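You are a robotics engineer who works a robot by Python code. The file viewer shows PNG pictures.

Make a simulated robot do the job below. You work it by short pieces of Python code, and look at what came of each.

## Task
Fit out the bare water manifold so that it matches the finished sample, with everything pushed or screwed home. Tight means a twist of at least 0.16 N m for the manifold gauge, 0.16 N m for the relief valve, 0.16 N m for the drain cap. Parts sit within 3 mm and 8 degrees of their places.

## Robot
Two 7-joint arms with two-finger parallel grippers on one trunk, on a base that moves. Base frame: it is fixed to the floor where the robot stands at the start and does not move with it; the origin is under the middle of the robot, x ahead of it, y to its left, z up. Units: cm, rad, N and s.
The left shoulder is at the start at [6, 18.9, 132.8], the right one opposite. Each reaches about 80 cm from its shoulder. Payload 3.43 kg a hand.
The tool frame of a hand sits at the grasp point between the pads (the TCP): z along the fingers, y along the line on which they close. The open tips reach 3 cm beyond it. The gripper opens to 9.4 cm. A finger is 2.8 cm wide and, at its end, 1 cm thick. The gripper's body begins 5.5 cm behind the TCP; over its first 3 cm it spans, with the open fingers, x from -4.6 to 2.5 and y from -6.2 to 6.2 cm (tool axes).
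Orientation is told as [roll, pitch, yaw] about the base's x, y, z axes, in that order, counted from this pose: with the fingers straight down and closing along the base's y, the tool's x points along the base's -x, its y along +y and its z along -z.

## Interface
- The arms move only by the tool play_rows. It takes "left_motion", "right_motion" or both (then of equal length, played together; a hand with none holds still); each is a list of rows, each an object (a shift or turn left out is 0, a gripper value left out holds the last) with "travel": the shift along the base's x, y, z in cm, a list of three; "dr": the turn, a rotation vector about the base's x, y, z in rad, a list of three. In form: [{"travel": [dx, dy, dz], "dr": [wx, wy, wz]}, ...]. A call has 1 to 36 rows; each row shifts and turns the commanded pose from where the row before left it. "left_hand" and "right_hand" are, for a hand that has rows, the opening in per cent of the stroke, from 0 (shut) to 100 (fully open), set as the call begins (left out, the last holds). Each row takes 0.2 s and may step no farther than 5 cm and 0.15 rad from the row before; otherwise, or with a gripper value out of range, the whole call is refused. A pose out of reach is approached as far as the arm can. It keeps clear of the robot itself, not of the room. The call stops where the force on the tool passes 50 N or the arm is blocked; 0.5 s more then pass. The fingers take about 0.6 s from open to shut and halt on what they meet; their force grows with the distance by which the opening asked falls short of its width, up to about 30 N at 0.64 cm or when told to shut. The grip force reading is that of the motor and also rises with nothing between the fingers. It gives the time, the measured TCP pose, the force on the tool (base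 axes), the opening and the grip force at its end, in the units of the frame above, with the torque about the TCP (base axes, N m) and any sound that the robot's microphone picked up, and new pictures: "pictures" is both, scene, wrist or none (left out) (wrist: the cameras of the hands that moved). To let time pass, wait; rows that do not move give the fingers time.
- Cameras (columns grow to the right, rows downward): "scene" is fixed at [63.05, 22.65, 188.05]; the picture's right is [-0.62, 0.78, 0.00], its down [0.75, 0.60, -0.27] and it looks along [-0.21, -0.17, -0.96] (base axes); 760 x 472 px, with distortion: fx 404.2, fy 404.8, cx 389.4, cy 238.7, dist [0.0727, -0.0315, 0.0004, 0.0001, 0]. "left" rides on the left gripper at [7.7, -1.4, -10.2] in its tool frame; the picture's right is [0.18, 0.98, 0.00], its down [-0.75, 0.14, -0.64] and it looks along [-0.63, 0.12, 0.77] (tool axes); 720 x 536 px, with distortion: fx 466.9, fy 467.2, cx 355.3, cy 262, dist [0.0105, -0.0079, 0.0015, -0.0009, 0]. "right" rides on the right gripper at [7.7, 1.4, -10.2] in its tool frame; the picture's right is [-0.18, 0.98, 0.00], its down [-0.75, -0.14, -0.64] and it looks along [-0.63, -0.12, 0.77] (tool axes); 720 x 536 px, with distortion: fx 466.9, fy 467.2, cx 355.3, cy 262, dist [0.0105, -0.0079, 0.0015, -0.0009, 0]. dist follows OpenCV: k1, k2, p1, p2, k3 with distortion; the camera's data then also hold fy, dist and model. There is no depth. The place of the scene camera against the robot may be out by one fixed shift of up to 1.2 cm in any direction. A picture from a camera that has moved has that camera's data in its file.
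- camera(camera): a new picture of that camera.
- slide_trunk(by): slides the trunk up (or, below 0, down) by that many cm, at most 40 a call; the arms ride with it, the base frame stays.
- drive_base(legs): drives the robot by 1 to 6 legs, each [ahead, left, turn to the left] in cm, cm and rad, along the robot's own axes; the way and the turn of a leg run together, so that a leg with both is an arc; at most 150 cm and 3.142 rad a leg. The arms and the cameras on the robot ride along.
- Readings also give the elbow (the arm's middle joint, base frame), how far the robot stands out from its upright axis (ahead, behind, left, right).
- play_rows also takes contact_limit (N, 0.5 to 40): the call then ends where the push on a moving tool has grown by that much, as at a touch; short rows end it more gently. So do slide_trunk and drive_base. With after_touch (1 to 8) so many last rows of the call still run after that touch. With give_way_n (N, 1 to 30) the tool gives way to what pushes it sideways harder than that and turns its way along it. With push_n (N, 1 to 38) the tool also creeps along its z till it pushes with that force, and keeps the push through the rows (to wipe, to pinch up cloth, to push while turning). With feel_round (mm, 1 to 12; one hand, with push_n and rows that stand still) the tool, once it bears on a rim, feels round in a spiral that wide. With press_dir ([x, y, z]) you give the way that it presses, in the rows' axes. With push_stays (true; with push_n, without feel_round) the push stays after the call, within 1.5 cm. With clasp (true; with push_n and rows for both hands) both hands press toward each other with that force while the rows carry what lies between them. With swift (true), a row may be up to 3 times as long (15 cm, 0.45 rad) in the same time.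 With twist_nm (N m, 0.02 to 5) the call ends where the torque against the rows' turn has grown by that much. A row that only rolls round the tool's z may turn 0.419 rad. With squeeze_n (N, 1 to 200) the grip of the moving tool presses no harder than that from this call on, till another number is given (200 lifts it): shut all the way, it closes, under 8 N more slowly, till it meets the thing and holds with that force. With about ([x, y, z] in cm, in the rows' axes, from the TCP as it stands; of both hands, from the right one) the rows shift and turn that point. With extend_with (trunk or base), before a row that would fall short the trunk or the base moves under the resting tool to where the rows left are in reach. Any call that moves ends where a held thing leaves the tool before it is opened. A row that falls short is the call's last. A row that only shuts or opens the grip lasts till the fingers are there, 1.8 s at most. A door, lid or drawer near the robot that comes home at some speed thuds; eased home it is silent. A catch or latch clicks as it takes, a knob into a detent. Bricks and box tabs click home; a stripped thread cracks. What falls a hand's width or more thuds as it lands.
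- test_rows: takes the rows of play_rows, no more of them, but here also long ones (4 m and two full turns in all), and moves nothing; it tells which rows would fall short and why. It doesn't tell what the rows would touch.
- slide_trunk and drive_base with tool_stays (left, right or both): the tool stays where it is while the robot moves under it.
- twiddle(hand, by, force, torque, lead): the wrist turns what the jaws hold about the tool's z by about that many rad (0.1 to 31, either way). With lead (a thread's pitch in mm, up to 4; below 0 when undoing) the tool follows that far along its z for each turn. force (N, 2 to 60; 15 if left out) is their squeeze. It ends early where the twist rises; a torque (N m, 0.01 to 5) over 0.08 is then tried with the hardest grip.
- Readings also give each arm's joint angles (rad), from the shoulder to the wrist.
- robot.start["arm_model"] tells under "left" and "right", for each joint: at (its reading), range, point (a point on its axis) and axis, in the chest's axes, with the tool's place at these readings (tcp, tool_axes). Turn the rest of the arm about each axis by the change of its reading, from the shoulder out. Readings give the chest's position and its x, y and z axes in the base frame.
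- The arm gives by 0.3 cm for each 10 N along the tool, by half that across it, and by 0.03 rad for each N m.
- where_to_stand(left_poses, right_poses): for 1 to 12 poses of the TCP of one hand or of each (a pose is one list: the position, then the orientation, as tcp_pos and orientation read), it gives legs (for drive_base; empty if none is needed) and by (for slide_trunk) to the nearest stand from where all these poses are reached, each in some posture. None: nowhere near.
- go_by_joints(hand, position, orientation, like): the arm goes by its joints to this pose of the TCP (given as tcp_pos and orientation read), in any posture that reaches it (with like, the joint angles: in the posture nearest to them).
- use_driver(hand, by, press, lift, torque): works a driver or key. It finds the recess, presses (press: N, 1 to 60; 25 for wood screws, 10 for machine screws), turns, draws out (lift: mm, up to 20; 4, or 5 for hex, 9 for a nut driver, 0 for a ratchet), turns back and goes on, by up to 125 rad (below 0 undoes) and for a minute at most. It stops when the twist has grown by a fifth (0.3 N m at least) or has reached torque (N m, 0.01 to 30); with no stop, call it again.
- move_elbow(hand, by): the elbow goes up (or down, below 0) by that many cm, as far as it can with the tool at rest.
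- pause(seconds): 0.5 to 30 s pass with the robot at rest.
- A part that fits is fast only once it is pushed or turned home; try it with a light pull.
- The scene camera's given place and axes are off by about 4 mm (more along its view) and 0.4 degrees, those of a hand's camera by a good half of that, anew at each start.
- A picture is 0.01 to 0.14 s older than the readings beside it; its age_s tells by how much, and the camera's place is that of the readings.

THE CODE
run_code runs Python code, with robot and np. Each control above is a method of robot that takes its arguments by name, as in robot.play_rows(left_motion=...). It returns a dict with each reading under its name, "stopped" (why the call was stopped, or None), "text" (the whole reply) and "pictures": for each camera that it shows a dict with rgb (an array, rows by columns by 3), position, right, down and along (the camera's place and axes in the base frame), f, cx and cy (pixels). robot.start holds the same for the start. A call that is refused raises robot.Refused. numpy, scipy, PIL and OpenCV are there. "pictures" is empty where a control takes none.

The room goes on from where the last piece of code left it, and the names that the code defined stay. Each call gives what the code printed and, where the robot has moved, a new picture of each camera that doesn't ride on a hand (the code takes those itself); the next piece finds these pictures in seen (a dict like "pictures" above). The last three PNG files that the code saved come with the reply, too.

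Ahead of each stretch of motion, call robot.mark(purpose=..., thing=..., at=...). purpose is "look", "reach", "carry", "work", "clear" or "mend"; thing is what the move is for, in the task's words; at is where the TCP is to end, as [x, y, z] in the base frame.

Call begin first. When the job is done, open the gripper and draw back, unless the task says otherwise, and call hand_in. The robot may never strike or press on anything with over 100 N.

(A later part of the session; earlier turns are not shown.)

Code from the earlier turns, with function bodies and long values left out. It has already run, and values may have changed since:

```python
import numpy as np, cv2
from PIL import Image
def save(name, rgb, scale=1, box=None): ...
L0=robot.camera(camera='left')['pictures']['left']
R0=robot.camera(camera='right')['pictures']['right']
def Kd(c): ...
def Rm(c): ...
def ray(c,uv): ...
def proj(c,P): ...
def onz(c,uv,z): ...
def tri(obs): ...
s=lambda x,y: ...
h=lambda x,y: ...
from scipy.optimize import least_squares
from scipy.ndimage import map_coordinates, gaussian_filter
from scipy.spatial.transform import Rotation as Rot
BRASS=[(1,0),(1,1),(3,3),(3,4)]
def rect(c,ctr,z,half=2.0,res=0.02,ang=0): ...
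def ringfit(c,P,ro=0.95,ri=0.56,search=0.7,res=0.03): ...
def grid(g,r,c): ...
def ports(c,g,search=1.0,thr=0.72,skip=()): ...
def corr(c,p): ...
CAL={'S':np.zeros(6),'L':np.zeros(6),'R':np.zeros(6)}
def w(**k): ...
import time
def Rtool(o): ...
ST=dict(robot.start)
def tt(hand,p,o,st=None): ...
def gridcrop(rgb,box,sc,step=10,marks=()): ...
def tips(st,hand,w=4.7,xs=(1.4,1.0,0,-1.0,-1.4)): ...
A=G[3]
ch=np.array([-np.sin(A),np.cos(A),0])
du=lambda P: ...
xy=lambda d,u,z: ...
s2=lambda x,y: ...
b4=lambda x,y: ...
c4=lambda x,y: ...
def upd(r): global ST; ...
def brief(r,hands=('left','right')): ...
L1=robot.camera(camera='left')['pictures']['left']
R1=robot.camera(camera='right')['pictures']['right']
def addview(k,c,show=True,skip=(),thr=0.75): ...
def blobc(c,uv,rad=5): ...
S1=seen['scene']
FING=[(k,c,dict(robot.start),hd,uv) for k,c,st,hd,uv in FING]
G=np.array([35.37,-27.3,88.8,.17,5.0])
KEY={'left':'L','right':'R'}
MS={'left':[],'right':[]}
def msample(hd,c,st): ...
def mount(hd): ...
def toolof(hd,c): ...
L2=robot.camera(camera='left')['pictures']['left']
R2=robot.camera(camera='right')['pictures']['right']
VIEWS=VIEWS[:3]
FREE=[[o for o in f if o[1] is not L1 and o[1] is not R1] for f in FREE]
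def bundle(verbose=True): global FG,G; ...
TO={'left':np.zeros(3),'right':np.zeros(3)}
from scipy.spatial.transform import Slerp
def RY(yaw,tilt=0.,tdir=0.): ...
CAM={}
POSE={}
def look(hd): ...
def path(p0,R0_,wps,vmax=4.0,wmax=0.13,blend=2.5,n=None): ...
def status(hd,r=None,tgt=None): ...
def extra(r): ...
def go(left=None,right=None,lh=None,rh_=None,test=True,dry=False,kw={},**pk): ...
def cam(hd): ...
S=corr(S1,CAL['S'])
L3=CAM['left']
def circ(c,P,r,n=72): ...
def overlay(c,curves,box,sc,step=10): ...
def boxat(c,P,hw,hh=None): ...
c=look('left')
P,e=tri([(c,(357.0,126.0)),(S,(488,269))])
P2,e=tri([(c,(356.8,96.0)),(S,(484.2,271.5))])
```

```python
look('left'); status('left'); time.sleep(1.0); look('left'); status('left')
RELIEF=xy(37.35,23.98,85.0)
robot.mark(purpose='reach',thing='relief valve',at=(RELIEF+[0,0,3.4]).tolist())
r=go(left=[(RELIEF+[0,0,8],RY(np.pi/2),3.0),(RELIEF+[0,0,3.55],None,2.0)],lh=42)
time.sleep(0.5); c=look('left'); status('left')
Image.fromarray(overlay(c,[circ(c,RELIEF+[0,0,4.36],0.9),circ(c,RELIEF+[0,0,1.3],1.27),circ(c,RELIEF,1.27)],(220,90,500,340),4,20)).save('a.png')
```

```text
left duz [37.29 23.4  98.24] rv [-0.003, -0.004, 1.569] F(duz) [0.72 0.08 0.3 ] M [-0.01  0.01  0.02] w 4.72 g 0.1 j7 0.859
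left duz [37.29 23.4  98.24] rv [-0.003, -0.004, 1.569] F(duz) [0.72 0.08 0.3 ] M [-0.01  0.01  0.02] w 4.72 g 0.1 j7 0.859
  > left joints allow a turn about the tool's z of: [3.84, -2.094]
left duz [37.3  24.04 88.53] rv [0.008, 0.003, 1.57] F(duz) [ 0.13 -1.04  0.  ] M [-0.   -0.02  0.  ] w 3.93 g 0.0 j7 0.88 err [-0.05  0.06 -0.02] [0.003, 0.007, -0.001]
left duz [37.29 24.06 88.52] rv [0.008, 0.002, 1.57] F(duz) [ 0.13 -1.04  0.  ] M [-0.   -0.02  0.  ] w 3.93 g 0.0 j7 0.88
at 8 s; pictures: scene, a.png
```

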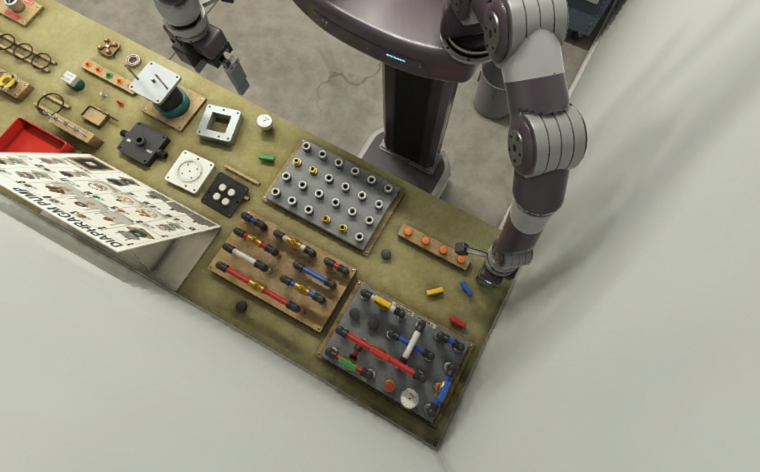

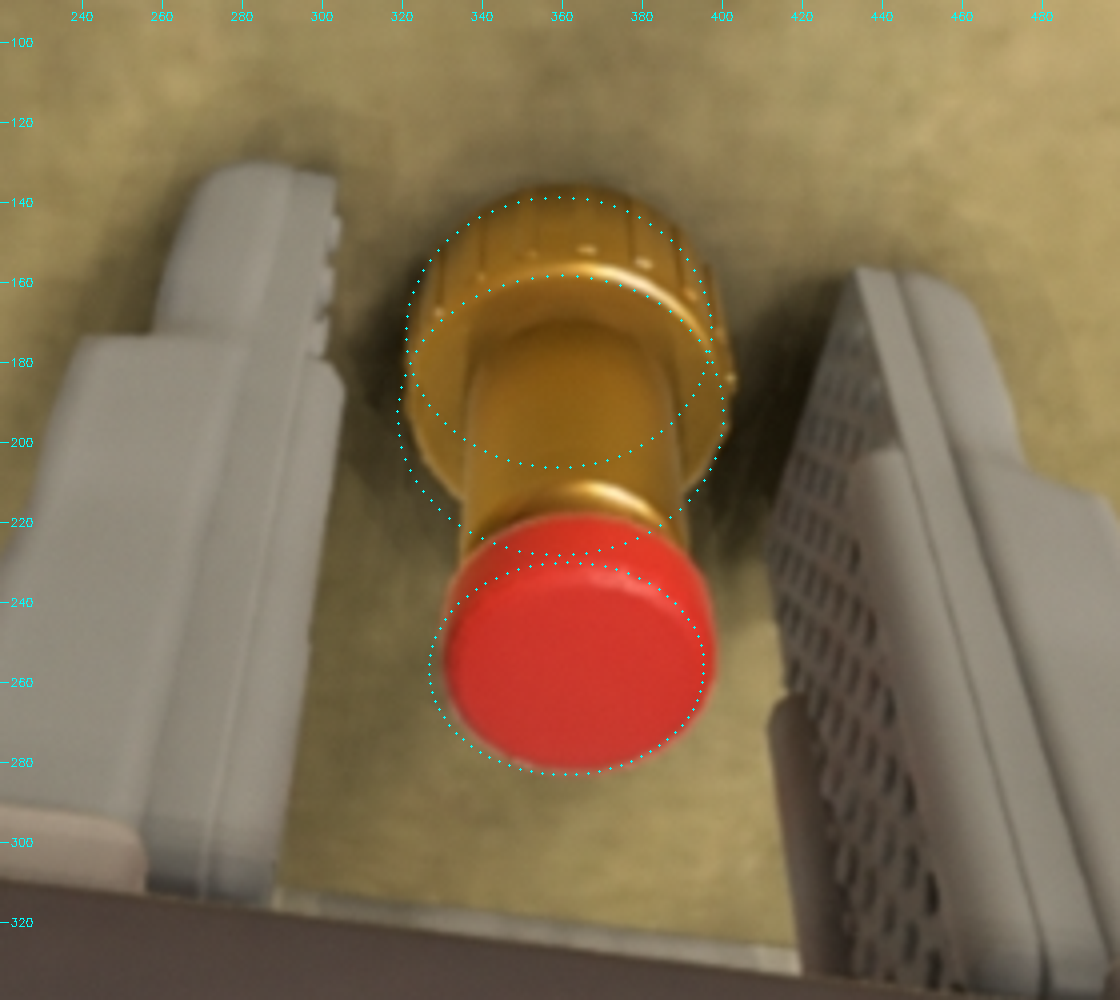

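```python
from scipy.optimize import minimize
def edgescore(img,c,pts,nrm,d=0.05):
    a=proj(c,pts+nrm*d); b=proj(c,pts-nrm*d)
    f=lambda uv:np.array([map_coordinates(img[...,k],[uv[:,1],uv[:,0]],order=1,mode='nearest') for k in range(3)]).T
    return np.sqrt(np.linalg.norm(f(a)-f(b),axis=1)+4).mean()
def fitcirc(c,P,r,arc=(0,360),fr=True,rng=0.25,R=None,blur=0.7):
    """arc in degrees, 0 = side nearest to the camera"""
    img=gaussian_filter(np.asarray(c['rgb']).astype(np.float32),(blur,blur,0))
    P=np.array(P,float); n=np.array([0,0,1.]) if R is None else R
    e1=c['position']-P; e1=e1-n*(e1@n); e1/=np.linalg.norm(e1); e2=np.cross(n,e1)
    t=np.radians(np.linspace(arc[0],arc[1],90)); N=np.outer(np.cos(t),e1)+np.outer(np.sin(t),e2)
    d=max(0.04,1.0*np.linalg.norm(c['position']-P)/c['f'])
    f=lambda x:-edgescore(img,c,P+x[0]*e1+x[1]*e2+N*(r+(x[2] if fr else 0)),N,d)
    g=np.arange(-rng,rng+1e-6,0.05); best=min(((a,b,0) for a in g for b in g),key=f)
    o=minimize(f,best,method='Nelder-Mead',options=dict(initial_simplex=np.array(best)+np.r_[np.zeros((1,3)),np.eye(3)*0.03],xatol=0.002,fatol=1e-4))
    return P+o.x[0]*e1+o.x[1]*e2,r+(o.x[2] if fr else 0),-o.fun
def intool(hd,P):
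    p,R=POSE[hd]; return R.T@(P-p)
def grip(hd,val,rows=2,**kw):
    r=upd(robot.play_rows(**{hd+'_motion':[{'travel':[0,0,0]}]*rows,hd+'_hand':val},**kw)); extra(r); look(hd); status(hd,r); return r
Q,rr,sc=fitcirc(c,RELIEF+[0,0,4.36],0.9,(80,280)); print(du(Q),rr,sc,intool('left',Q))
Q2,rr,sc=fitcirc(c,RELIEF+[0,0,0.05],1.27,(-70,70),fr=False); print(du(Q2),rr,sc,intool('left',Q2))
tgt=(Q+Q2)/2; tgt[2]=88.35
go(left=[(tgt,RY(np.pi/2))])
grip('left',0,squeeze_n=20)
c=cam('left'); Q,rr,sc=fitcirc(c,RELIEF+[0,0,4.36],0.9,(80,280)); print(du(Q),rr,sc,intool('left',Q))
Image.fromarray(overlay(c,[circ(c,Q,0.9),circ(c,Q-[0,0,3.06],1.27),circ(c,Q-[0,0,4.36],1.27)],(220,90,500,340),4,20)).save('a.png')
```

```text
[37.27 23.94 89.36] 0.8820807601761635 7.827339172363281 [ 0.12  0.02 -0.84]
[37.3  23.82 85.05] 1.27 5.404580593109131 [ 0.25 -0.03  3.46]
  > left joints allow a turn about the tool's z of: [3.84, -2.094]
left duz [37.18 23.88 88.38] rv [-0.001, 0.005, 1.58] F(duz) [ 0.74  0.18 -0.1 ] M [-0.02 -0.01  0.01] w 3.93 g 0.1 j7 0.855 err [-0.1  -0.    0.03] [-0.004, 0.003, 0.009]
  > left joints allow a turn about the tool's z of: [3.84, -2.094]
left duz [37.32 24.   88.35] rv [-0.004, 0.003, 1.579] F(duz) [-0.18 -0.48  0.5 ] M [-0.02  0.01  0.03] w 2.52 g 17.5 j7 0.852
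[37.3  24.11 89.36] 0.9035022478757034 7.775876998901367 [-0.1   0.01 -1.01]
at 10 s; pictures: scene, a.png
```

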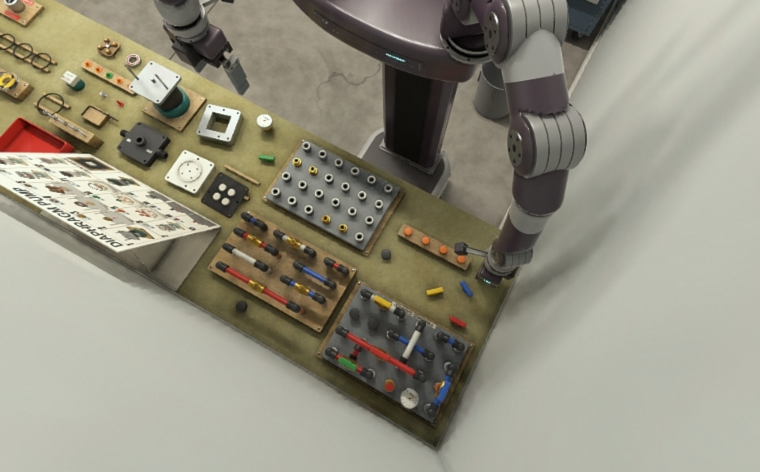

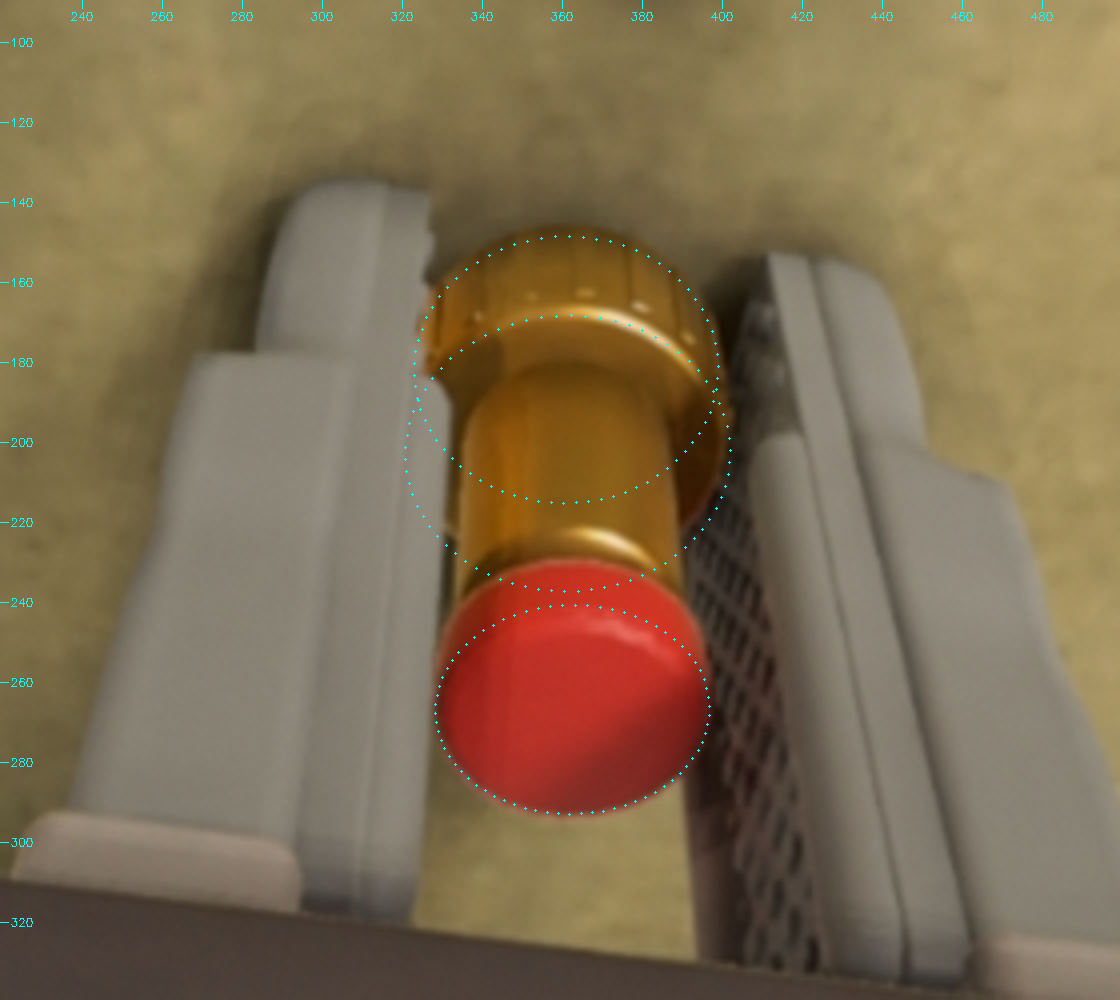

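```python
FREE_PORTS={(r_,c_) for r_ in range(4) for c_ in range(6)}-set(BRASS)
def reloc(hd,thr=0.78,show=True,keep=True,only=None):
    """shift of the hand's pose that makes the seen ports fall on the grid"""
    c=cam(hd); skip=[k for k in [(a,b) for a in range(4) for b in range(6)] if k not in FREE_PORTS or (only and k not in only)]
    dd=ports(c,G,0.6,thr,skip)
    dd=[d for d in dd if np.linalg.norm(d[3])<0.55]
    if not dd: print('no ports seen'); return None
    p,R=POSE[hd]; Pg=np.array([grid(G,d[0],d[1]) for d in dd]); uv=np.array([d[2] for d in dd])
    def mv(x):
        Q=Rot.from_rotvec(x[3:]).as_matrix(); d=dict(c); d['position']=p+x[:3]+Q@(c['position']-p)
        d['right'],d['down'],d['along']=Rm(c)@Q.T; return d,Q
    o=least_squares(lambda x:np.r_[((proj(mv(x)[0],Pg)-uv)/0.5).ravel(),x[:3]/0.1,x[3:]/0.002],np.zeros(6),loss='soft_l1',f_scale=2)
    d,Q=mv(o.x); POSE[hd]=(p+o.x[:3],Q@R)
    if show: print('reloc',[(q[0],q[1]) for q in dd],'shift',du(o.x[:3]),np.round(du(o.x[3:]),4).tolist(),'res',np.round(np.abs(proj(d,Pg)-uv).max(),2))
    if keep: VIEWS.append((KEY[hd],CAM[hd],dd))
    return d
N33=grid(G,3,3); print(du(N33))
robot.mark(purpose='carry',thing='relief valve',at=(N33+[0,0,3.3]).tolist())
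p=POSE['left'][0]
go(left=[(p+[0,0,8],RY(np.pi/2),3),(N33+[0,0,8.5]+4*ch,None),(N33+[0,0,6.3],None,2.5)])
time.sleep(0.3); look('left'); c=reloc('left'); status('left')
Image.fromarray(overlay(c,[circ(c,N33+[0,0,0.3],0.8),circ(c,N33+[0,0,-0.8],1.05)]+[circ(c,grid(G,*k),1.07) for k in FREE_PORTS],(0,0,720,360),2,20)).save('l.png')
Image.fromarray(overlay(c,[],(260,70,460,320),4,20)).save('a.png')
```

```text
[ 45.21 -17.85  88.92]
  > left joints allow a turn about the tool's z of: [4.887, -1.047]
left duz [ 45.04 -17.99  95.42] rv [-0.002, 0.001, 1.569] F(duz) [ 0.06 -0.21 -1.1 ] M [ 0.02 -0.    0.01] w 2.52 g 17.9 j7 1.951 err [-0.17 -0.14  0.19] [-0.002, -0.001, -0.002]
reloc [(1, 2), (1, 3), (1, 4)] shift [ 0.1  -0.04 -0.17] [-0.0005, -0.0008, -0.0001] res 0.23
left duz [ 45.17 -18.03  95.23] rv [-0.003, 0.001, 1.569] F(duz) [ 0.06 -0.21 -1.1 ] M [ 0.02 -0.    0.01] w 2.52 g 17.9 j7 1.951
at 15 s; pictures: scene, l.png, a.png
```

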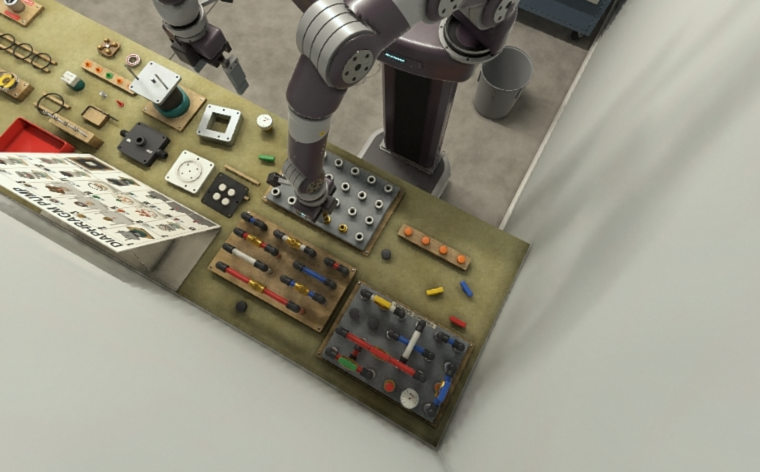

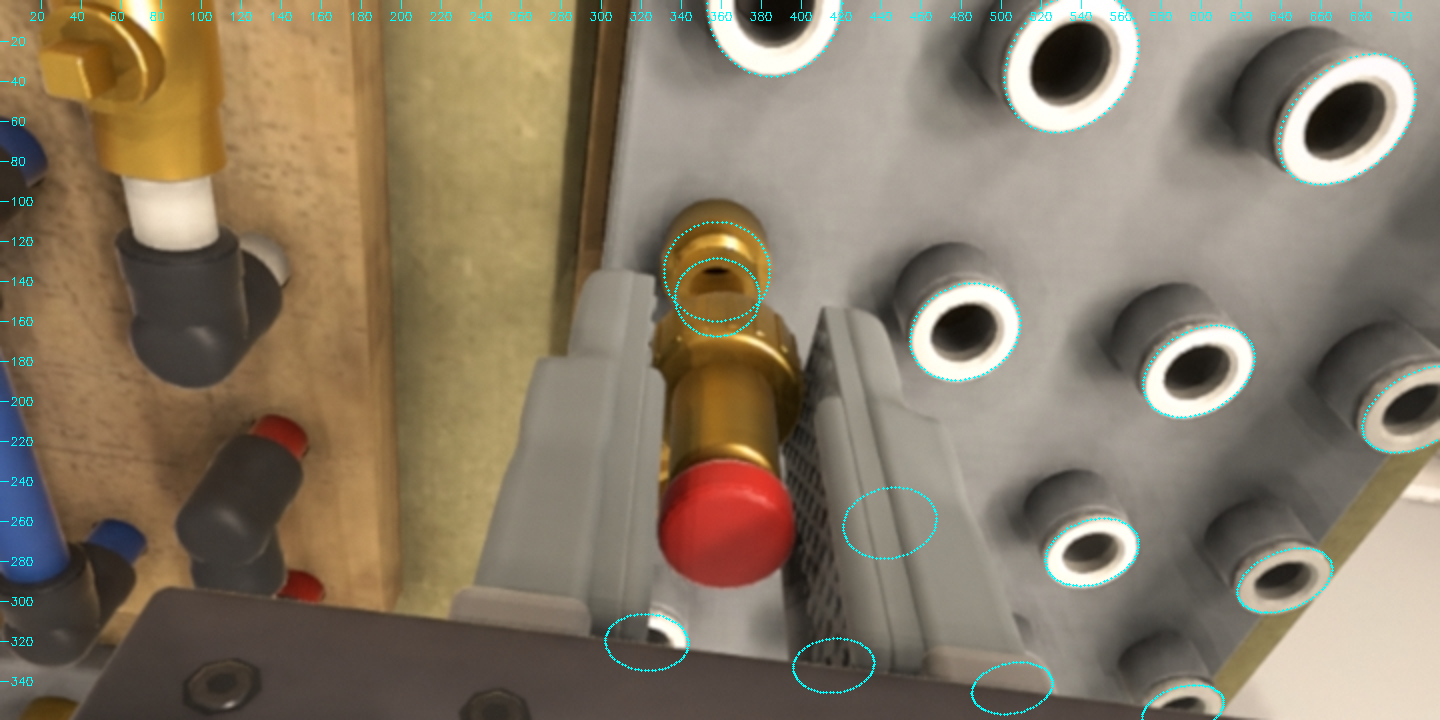

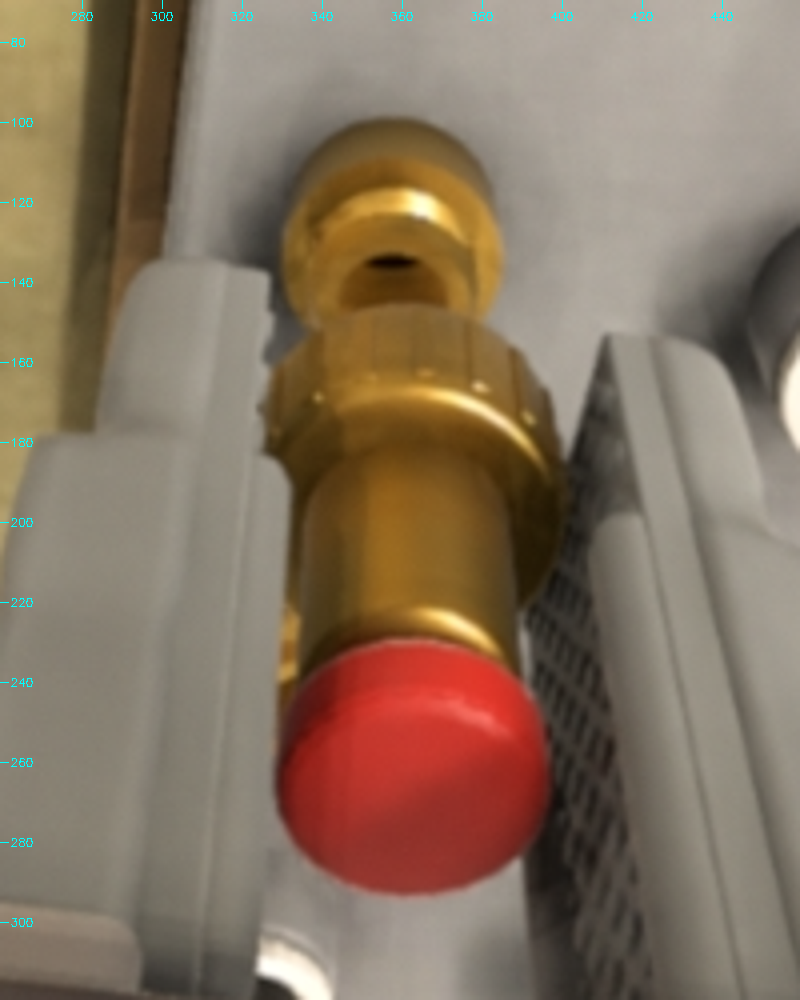

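```python
def go(left=None,right=None,lh=None,rh_=None,test=True,dry=False,kw={},pre=None,**pk):
    W={h_:w_ for h_,w_ in (('left',left),('right',right)) if w_}
    rows={h_:path(*POSE[h_],W[h_],**pk) for h_ in W}
    n=max(len(v) for v in rows.values())
    rows={h_+'_motion':path(*POSE[h_],W[h_],n=n,**{k:v for k,v in pk.items() if k!='n'}) for h_ in W}
    if test or dry:
        tx=robot.test_rows(**rows)['text']
        if dry or 'every row is in reach' not in tx:
            print('TEST',n,tx)
            if not dry: raise RuntimeError('out of reach')
            return
    a=dict(rows); a.update(kw)
    if lh is not None: a['left_hand']=lh
    if rh_ is not None: a['right_hand']=rh_
    r=upd(robot.play_rows(**a)); extra(r); time.sleep(0.3)
    for h_ in W:
        look(h_)
        if not kw and not r['stopped']: msample(h_,CAM[h_],r)
        Rl=[w_[1] for w_ in W[h_] if len(w_)>1 and w_[1] is not None]
        status(h_,r,(W[h_][-1][0],Rl[-1] if Rl else POSE[h_][1]))
    return r
def extra(r):
    for l in r['text'].split('\n'):
        k=l.split(':')[0]
        if not(k.startswith(('left_','right_','chest','trunk travel','robot x','stands out','time_s','left joints allow','right joints allow'))): print('  >',l)
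def rowsdo(hd,rows,val=None,**kw):
    a={hd+'_motion':rows}; a.update(kw)
    if val is not None: a[hd+'_hand']=val
    r=upd(robot.play_rows(**a)); extra(r); look(hd); status(hd,r); return r
def down(dz,n,dxy=(0,0,0)): return [{'travel':(np.array([0,0,-dz/n])+np.array(dxy)/n).tolist()}]*n
# better ring template: outer edge and dark bore, chamfer left out
def ringfit(c,P,ro=1.07,ri=0.66,search=0.7,res=0.03):
    half=ro+search+0.35
    im=rect(c,P,P[2],half,res).astype(np.float32).min(axis=2)
    n=im.shape[0]; m=int((ro+0.2)/res); t=np.arange(-m,m+1)*res
    rr=np.hypot(*np.meshgrid(t,t))
    T=np.clip((1.06-rr)/0.06+.5,0,1)*0.55+0.45
    T=T*np.clip((rr-0.58)/0.2,0,1)*0.85+0.15
    M=cv2.matchTemplate(im,T.astype(np.float32),cv2.TM_CCOEFF_NORMED,mask=(rr<ro+0.2).astype(np.float32))
    M=np.nan_to_num(M,nan=0,posinf=0,neginf=0)
    i,j=np.unravel_index(M.argmax(),M.shape)
    if not(0<i<M.shape[0]-1 and 0<j<M.shape[1]-1): return None,0
    di=0.5*(M[i-1,j]-M[i+1,j])/(M[i-1,j]-2*M[i,j]+M[i+1,j]); dj=0.5*(M[i,j-1]-M[i,j+1])/(M[i,j-1]-2*M[i,j]+M[i,j+1])
    return np.array([P[0]-(i+di+m-(n-1)/2)*res,P[1]-(j+dj+m-(n-1)/2)*res,P[2]]),M.max()
for d in ports(c,G,0.6,0.5): print(d[0],d[1],du(d[3]),round(d[4],2))
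T=N33+np.array([0,0,0])-0.05*ch
T[2]=92.95
go(left=[(T,RY(np.pi/2),1.2)])
c=reloc('left',keep=False); status('left')
```

```text
0 4 [0.02 0.   0.  ] 0.88
1 2 [-0.01 -0.01  0.  ] 0.94
1 3 [-0.01 -0.    0.  ] 0.94
1 4 [-0.01  0.01  0.  ] 0.92
2 3 [-0.02 -0.01  0.  ] 0.94
left duz [ 44.97 -17.82  92.98] rv [-0.001, 0.002, 1.569] F(duz) [ 0.18  0.48 -0.2 ] M [-0.01  0.02  0.01] w 2.52 g 17.6 j7 1.948 err [-0.24  0.08  0.03] [-0.002, 0.001, -0.002]
reloc [(0, 4), (1, 3), (1, 4), (2, 3)] shift [ 0.3   0.06 -0.06] [-0.0001, -0.0004, 0.0006] res 0.35
left duz [ 45.27 -17.76  92.92] rv [-0.001, 0.002, 1.569] F(duz) [ 0.18  0.48 -0.2 ] M [-0.01  0.02  0.01] w 2.52 g 17.6 j7 1.948
at 16 s; pictures: scene
```

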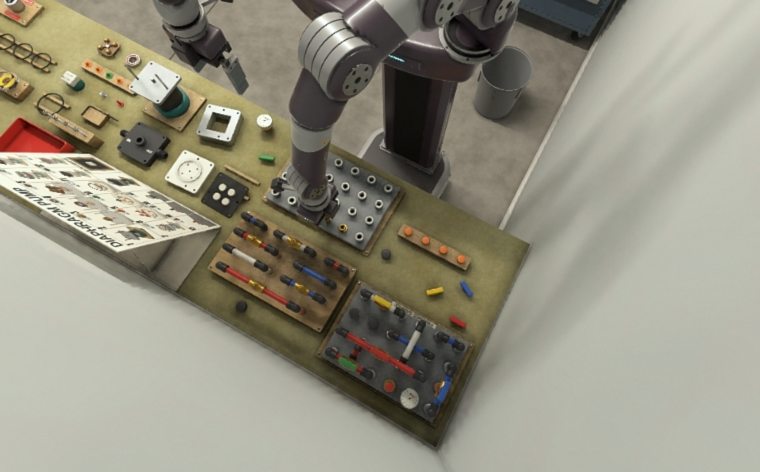

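```python
e=T-POSE['left'][0]; e[2]=0
r=rowsdo('left',down(0.2,1,e*0.9)+down(1.3,6),contact_limit=4)
c=reloc('left',keep=False); status('left')
Image.fromarray(overlay(c,[],(260,70,460,320),4,20)).save('a.png')
```

```text
> stopped in row 6 (left hand): the force on the tool changed by as much as was asked; the commanded pose now lies on the row's line, as far along as the tool got
left duz [ 45.24 -17.74  92.12] rv [-0.003, 0.001, 1.569] F(duz) [ 1.63  0.03 -0.9 ] M [0.01 0.01 0.02] w 2.52 g 17.8 j7 1.95
reloc [(0, 4), (1, 3), (1, 4), (2, 2), (2, 3)] shift [ 0.02 -0.08 -0.06] [-0.0002, 0.0003, 0.0006] res 0.37
left duz [ 45.26 -17.82  92.06] rv [-0.003, 0.001, 1.57] F(duz) [ 1.63  0.03 -0.9 ] M [0.01 0.01 0.02] w 2.52 g 17.8 j7 1.95
at 17 s; pictures: scene, a.png
```

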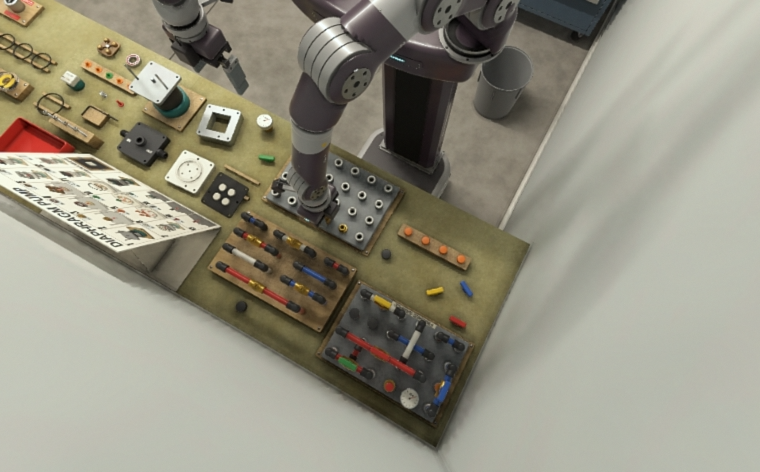

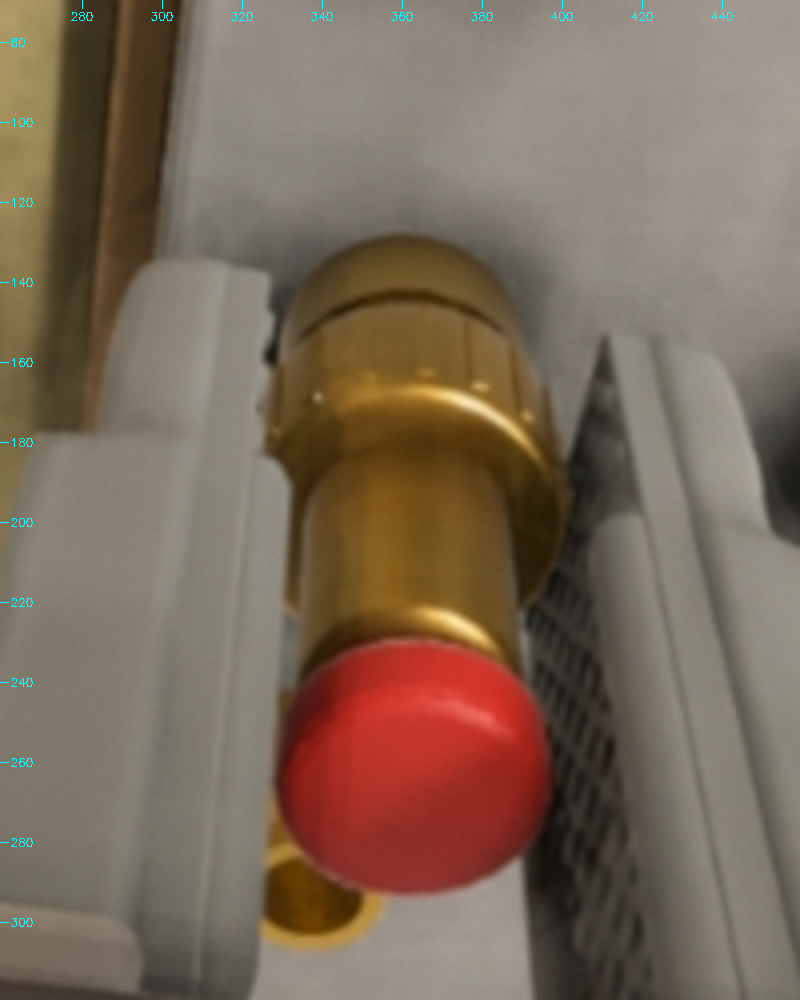

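```python
def roll(angs): return [{'dr':[0,0,-float(a)]} for a in angs]
robot.mark(purpose='work',thing='relief valve',at=(N33+[0,0,2.9]).tolist())
r=rowsdo('left',roll([0.15]+[0.3]*9+[0.2]*8),push_n=4,twist_nm=0.12)
c=reloc('left',keep=True); status('left')
save('l.png',CAM['left']['rgb'],2,(0,0,720,360))
```

```text
left duz [ 45.27 -17.82  91.99] rv [-0.005, 0.004, -2.887] F(duz) [2.6  0.97 2.3 ] M [-0.01 -0.02  0.03] w 2.52 g 17.7 j7 -2.485
reloc [(2, 4), (3, 0), (3, 1)] shift [-0.02 -0.02 -0.09] [0.0, -0.0001, 0.0005] res 0.32
left duz [ 45.25 -17.84  91.9 ] rv [-0.005, 0.004, -2.887] F(duz) [2.6  0.97 2.3 ] M [-0.01 -0.02  0.03] w 2.52 g 17.7 j7 -2.485
at 22 s; pictures: scene, l.png
```

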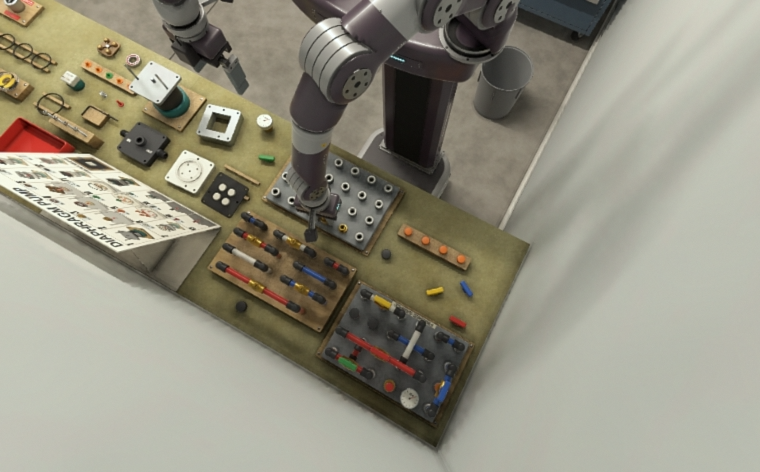

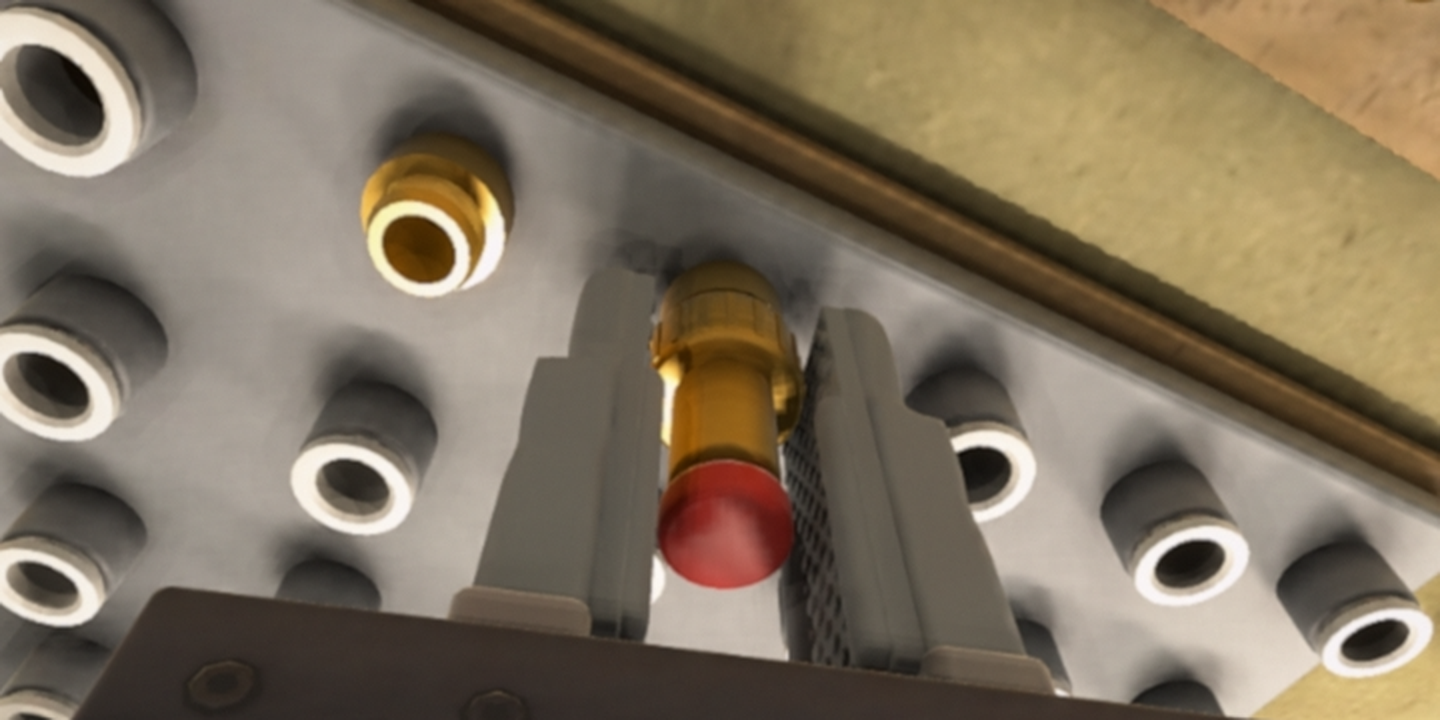

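```python
r=upd(robot.twiddle(hand='left',by=10,force=15,torque=0.24,lead=2.0)); extra(r); look('left'); c=reloc('left'); status('left')
save('l.png',CAM['left']['rgb'],2,(0,0,720,360))
```

```text
> fingers rolled: 10.001
  > strokes: 5
reloc [(3, 1), (3, 2)] shift [-0.03 -0.07 -0.02] [0.0002, 0.0, -0.0003] res 0.17
left duz [ 45.39 -17.82  91.72] rv [-0.003, 0.01, -0.318] F(duz) [ 0.28 -0.76  0.6 ] M [ 0.05 -0.03  0.  ] w 3.91 g 0.2 j7 0.052
at 63 s; pictures: scene, l.png
```

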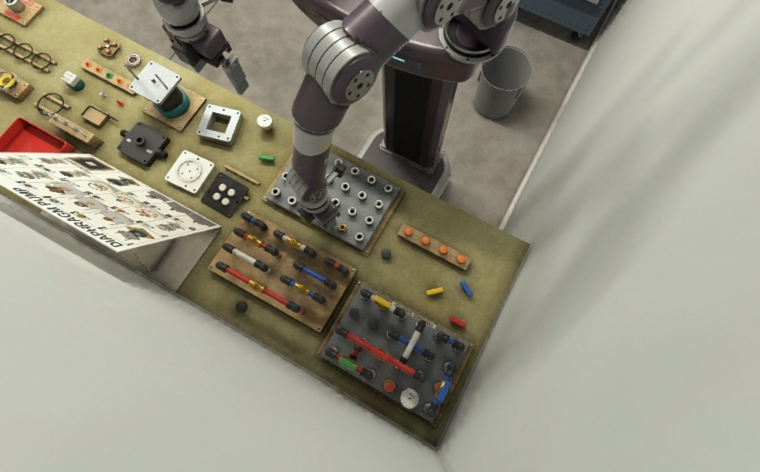

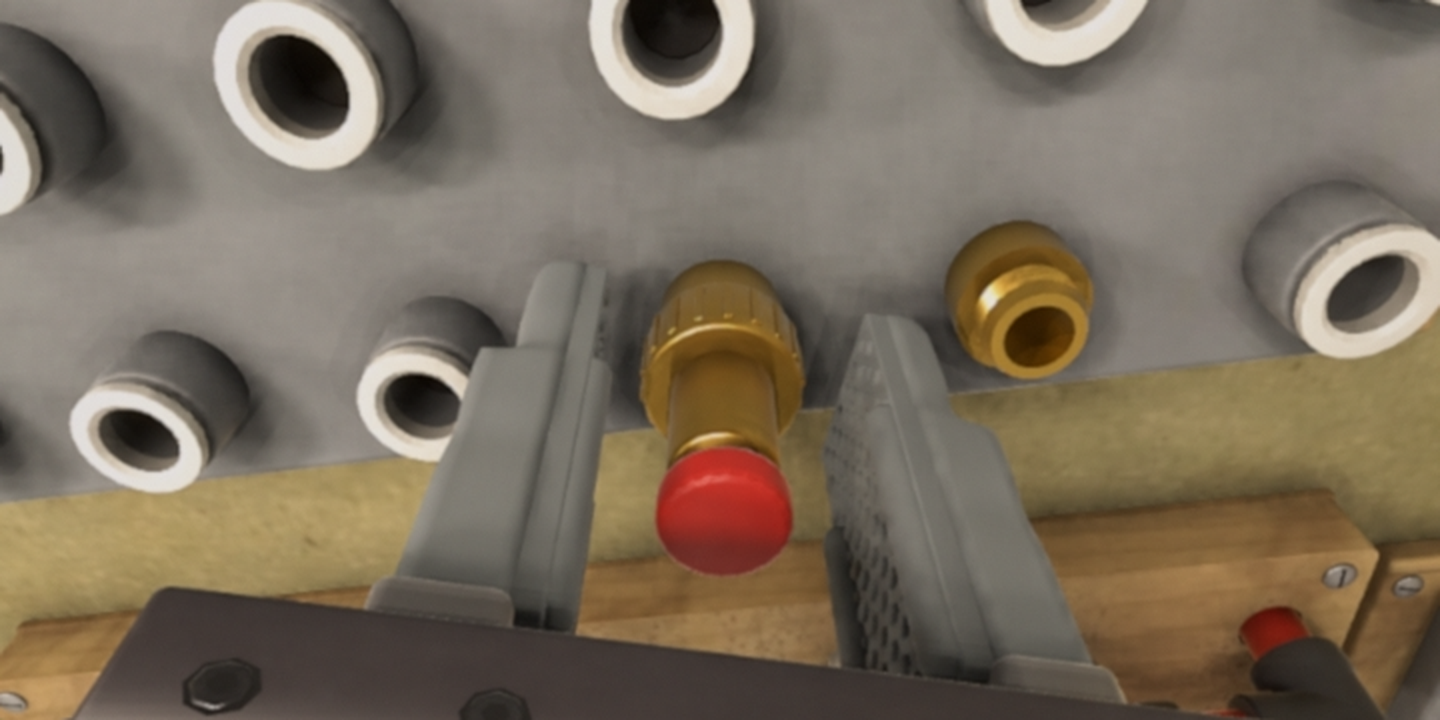

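```python
def height_on_axis(c,P,r,z0,arc=(0,360),rng=0.3):
    Q,rr,sc=fitcirc(c,[P[0],P[1],z0],r,arc,rng=rng)
    v=Q-c['position']; t=(np.array(P[:2])-c['position'][:2])@v[:2]/(v[:2]@v[:2])
    X=c['position']+t*v
    return X[2],du(X-np.array([P[0],P[1],X[2]]))[:2],rr*t,sc
print('knob',height_on_axis(c,N33,0.9,92.6,(80,280)))
N34=grid(G,3,4)
print('nipple top',height_on_axis(c,N34,0.8,89.1,(0,360)))
print('nipple bore',height_on_axis(c,N34,0.58,89.1,(0,360),0.2))
print('collar top',height_on_axis(c,N34,1.05,88.2,(-70,70),0.15))
Image.fromarray(np.hstack([overlay(c,[circ(c,[N33[0],N33[1],88.3],1.27),circ(c,[N33[0],N33[1],87.0],1.05)],(310,110,420,300),5,20),overlay(c,[circ(c,[N34[0],N34[1],z],r_) for z,r_ in((89.1,.8),(88.2,1.05),(87,1.05))],(460,90,570,280),5,20)])).save('a.png')
```

```text
knob (np.float64(92.79494520214654), array([0.01, 0.07]), np.float64(0.8808677987678625), np.float64(7.088793754577637))
nipple top (np.float64(88.71484384830408), array([-0.07,  0.13]), np.float64(0.7857674727093538), np.float64(6.425768852233887))
nipple bore (np.float64(89.07802067276319), array([-0.02,  0.03]), np.float64(0.5316353712238306), np.float64(10.081377983093262))
collar top (np.float64(87.99884562192346), array([-0.03,  0.05]), np.float64(0.7047161835050407), np.float64(9.493532180786133))
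at 63 s; pictures: a.png
```

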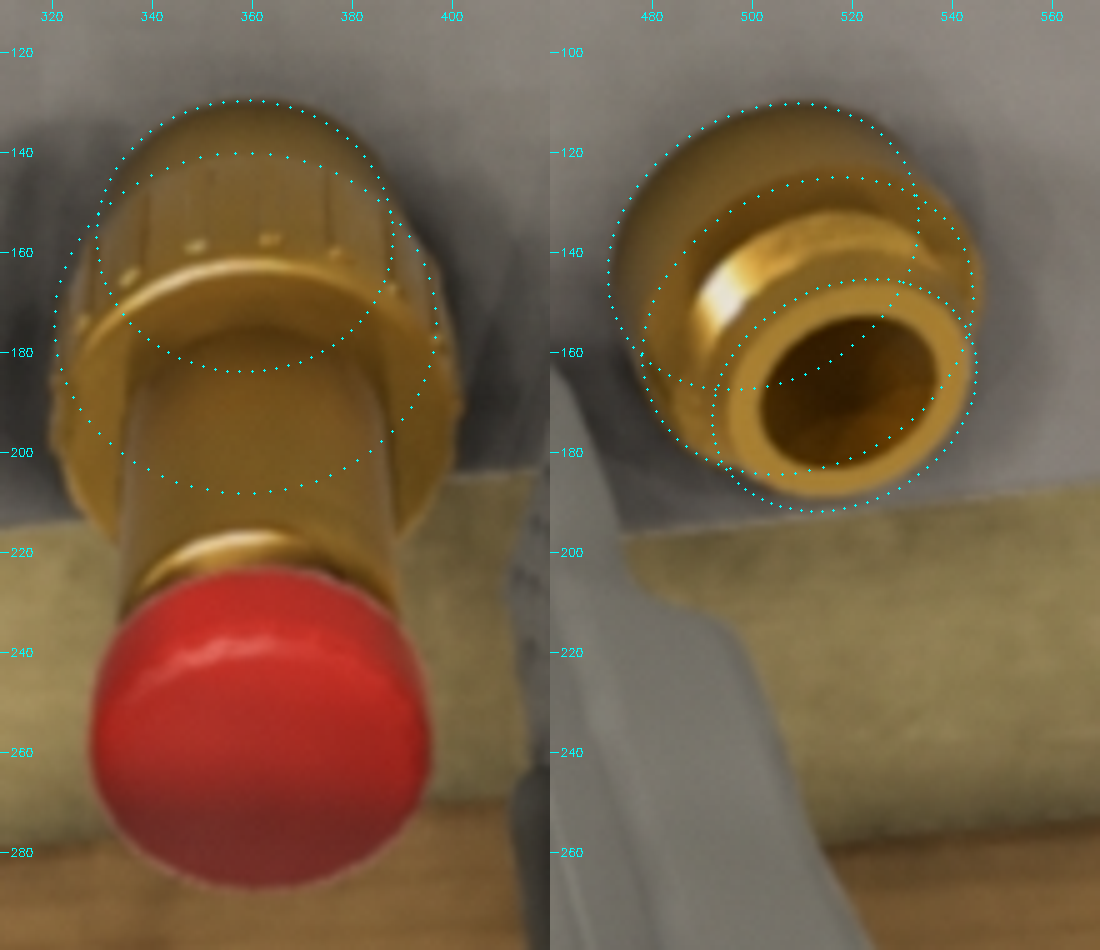

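```python
p,R=POSE['left']; e=N33-p; e[2]=0
rowsdo('left',[{'travel':(e*0.9).tolist()}])
r=upd(robot.twiddle(hand='left',by=12,force=15,torque=0.24,lead=1.4)); extra(r); look('left'); c=reloc('left'); status('left')
print('knob',height_on_axis(c,N33,0.9,92.6,(80,280)))
save('l.png',CAM['left']['rgb'],2,(0,0,720,360))
```

```text
left duz [ 45.11 -17.85  91.88] rv [-0.003, 0.012, -0.318] F(duz) [-0.16  0.23 -0.1 ] M [0.   0.   0.01] w 3.91 g 0.0 j7 0.056
  > fingers rolled: 6.266
  > strokes: 5
  > stopped: the twist at the wrist rose to the torque asked for
reloc [(2, 2), (3, 1), (3, 2)] shift [-0.02 -0.15 -0.07] [0.0008, 0.0008, 0.0015] res 0.65
left duz [ 45.41 -17.83  91.59] rv [-0.001, 0.015, -0.358] F(duz) [ 0.05 -0.31  0.7 ] M [ 0.01 -0.02  0.  ] w 3.91 g 0.0 j7 0.016
knob (np.float64(92.67062203584295), array([0.01, 0.06]), np.float64(0.88236076452441), np.float64(7.521169662475586))
at 97 s; pictures: scene, l.png
```

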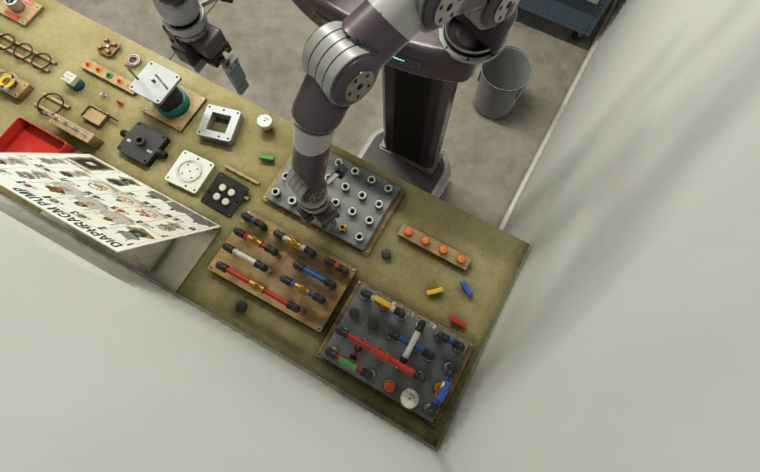

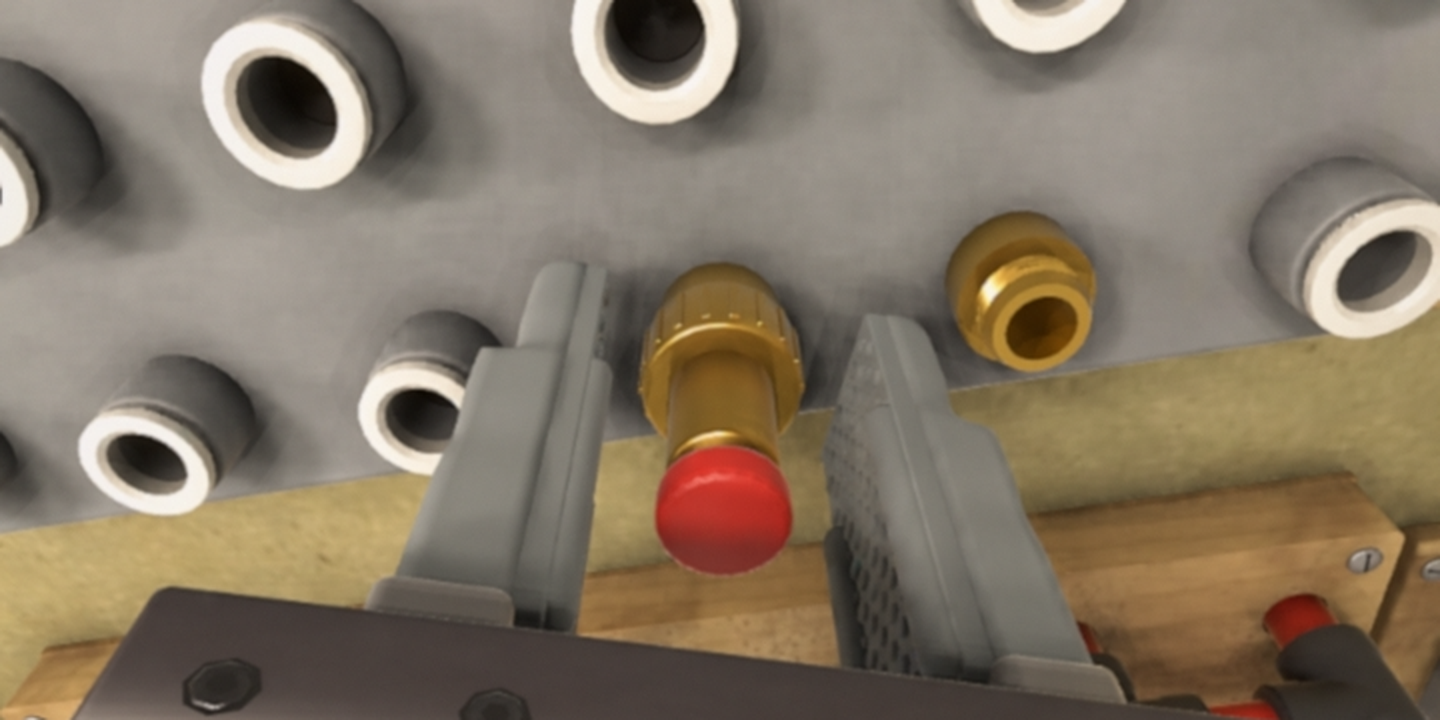

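```python
FREE=[f for f in FREE]
Lc0=corr(L0,CAL['L']); Lc2=corr(L2,CAL['L']); S=corr(S1,CAL['S'])
P,e=tri([(Lc0,c4(1222,272)),(Lc2,(941/2-.25,193/2-.25)),(S,s(785,577))]); print(du(P),e)
CAP1=P.copy()
robot.mark(purpose='reach',thing='drain cap',at=[CAP1[0],CAP1[1],88.3])
p=POSE['left'][0]
go(left=[(p+[0,0,6.5],None,3),(np.array([CAP1[0],CAP1[1],98])-2*ch,RY(np.pi/2)),(np.array([CAP1[0],CAP1[1],93.5]),None,3)],wmax=0.14)
c=cam('left')
Q,rr,sc=fitcirc(c,[CAP1[0],CAP1[1],86.3],1.25,(80,280),rng=0.5); print(du(Q),rr,sc,intool('left',Q))
Q2,rr2,sc=fitcirc(c,[Q[0],Q[1],85.0],1.27,(-70,70),fr=False,rng=0.3); print(du(Q2),rr2,sc,intool('left',Q2))
Image.fromarray(np.hstack([overlay(c,[],boxat(c,Q,60),6),overlay(c,[circ(c,Q,rr),circ(c,Q2,rr2)],boxat(c,Q,60),6)])).save('a.png')
save('l.png',CAM['left']['rgb'],2,(0,0,720,360))
```

```text
[45.32 -0.13 85.79] [array([ 0.7, -0.1]), array([-0.2,  0.1]), array([-0.1, -0.1])]
left duz [45.17 -0.09 93.59] rv [0.006, -0.008, 1.569] F(duz) [0.36 0.34 0.3 ] M [-0.01  0.01 -0.01] w 3.91 g 0.1 j7 1.552 err [-0.15  0.04  0.09] [0.009, -0.001, -0.002]
[45.27 -0.18 86.3 ] 1.2205267951171532 6.714509963989258 [ 0.16 -0.09  7.29]
[45.29 -0.14 85.  ] 1.27 7.9070963859558105 [ 0.13 -0.11  8.59]
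at 101 s; pictures: scene, a.png, l.png
```

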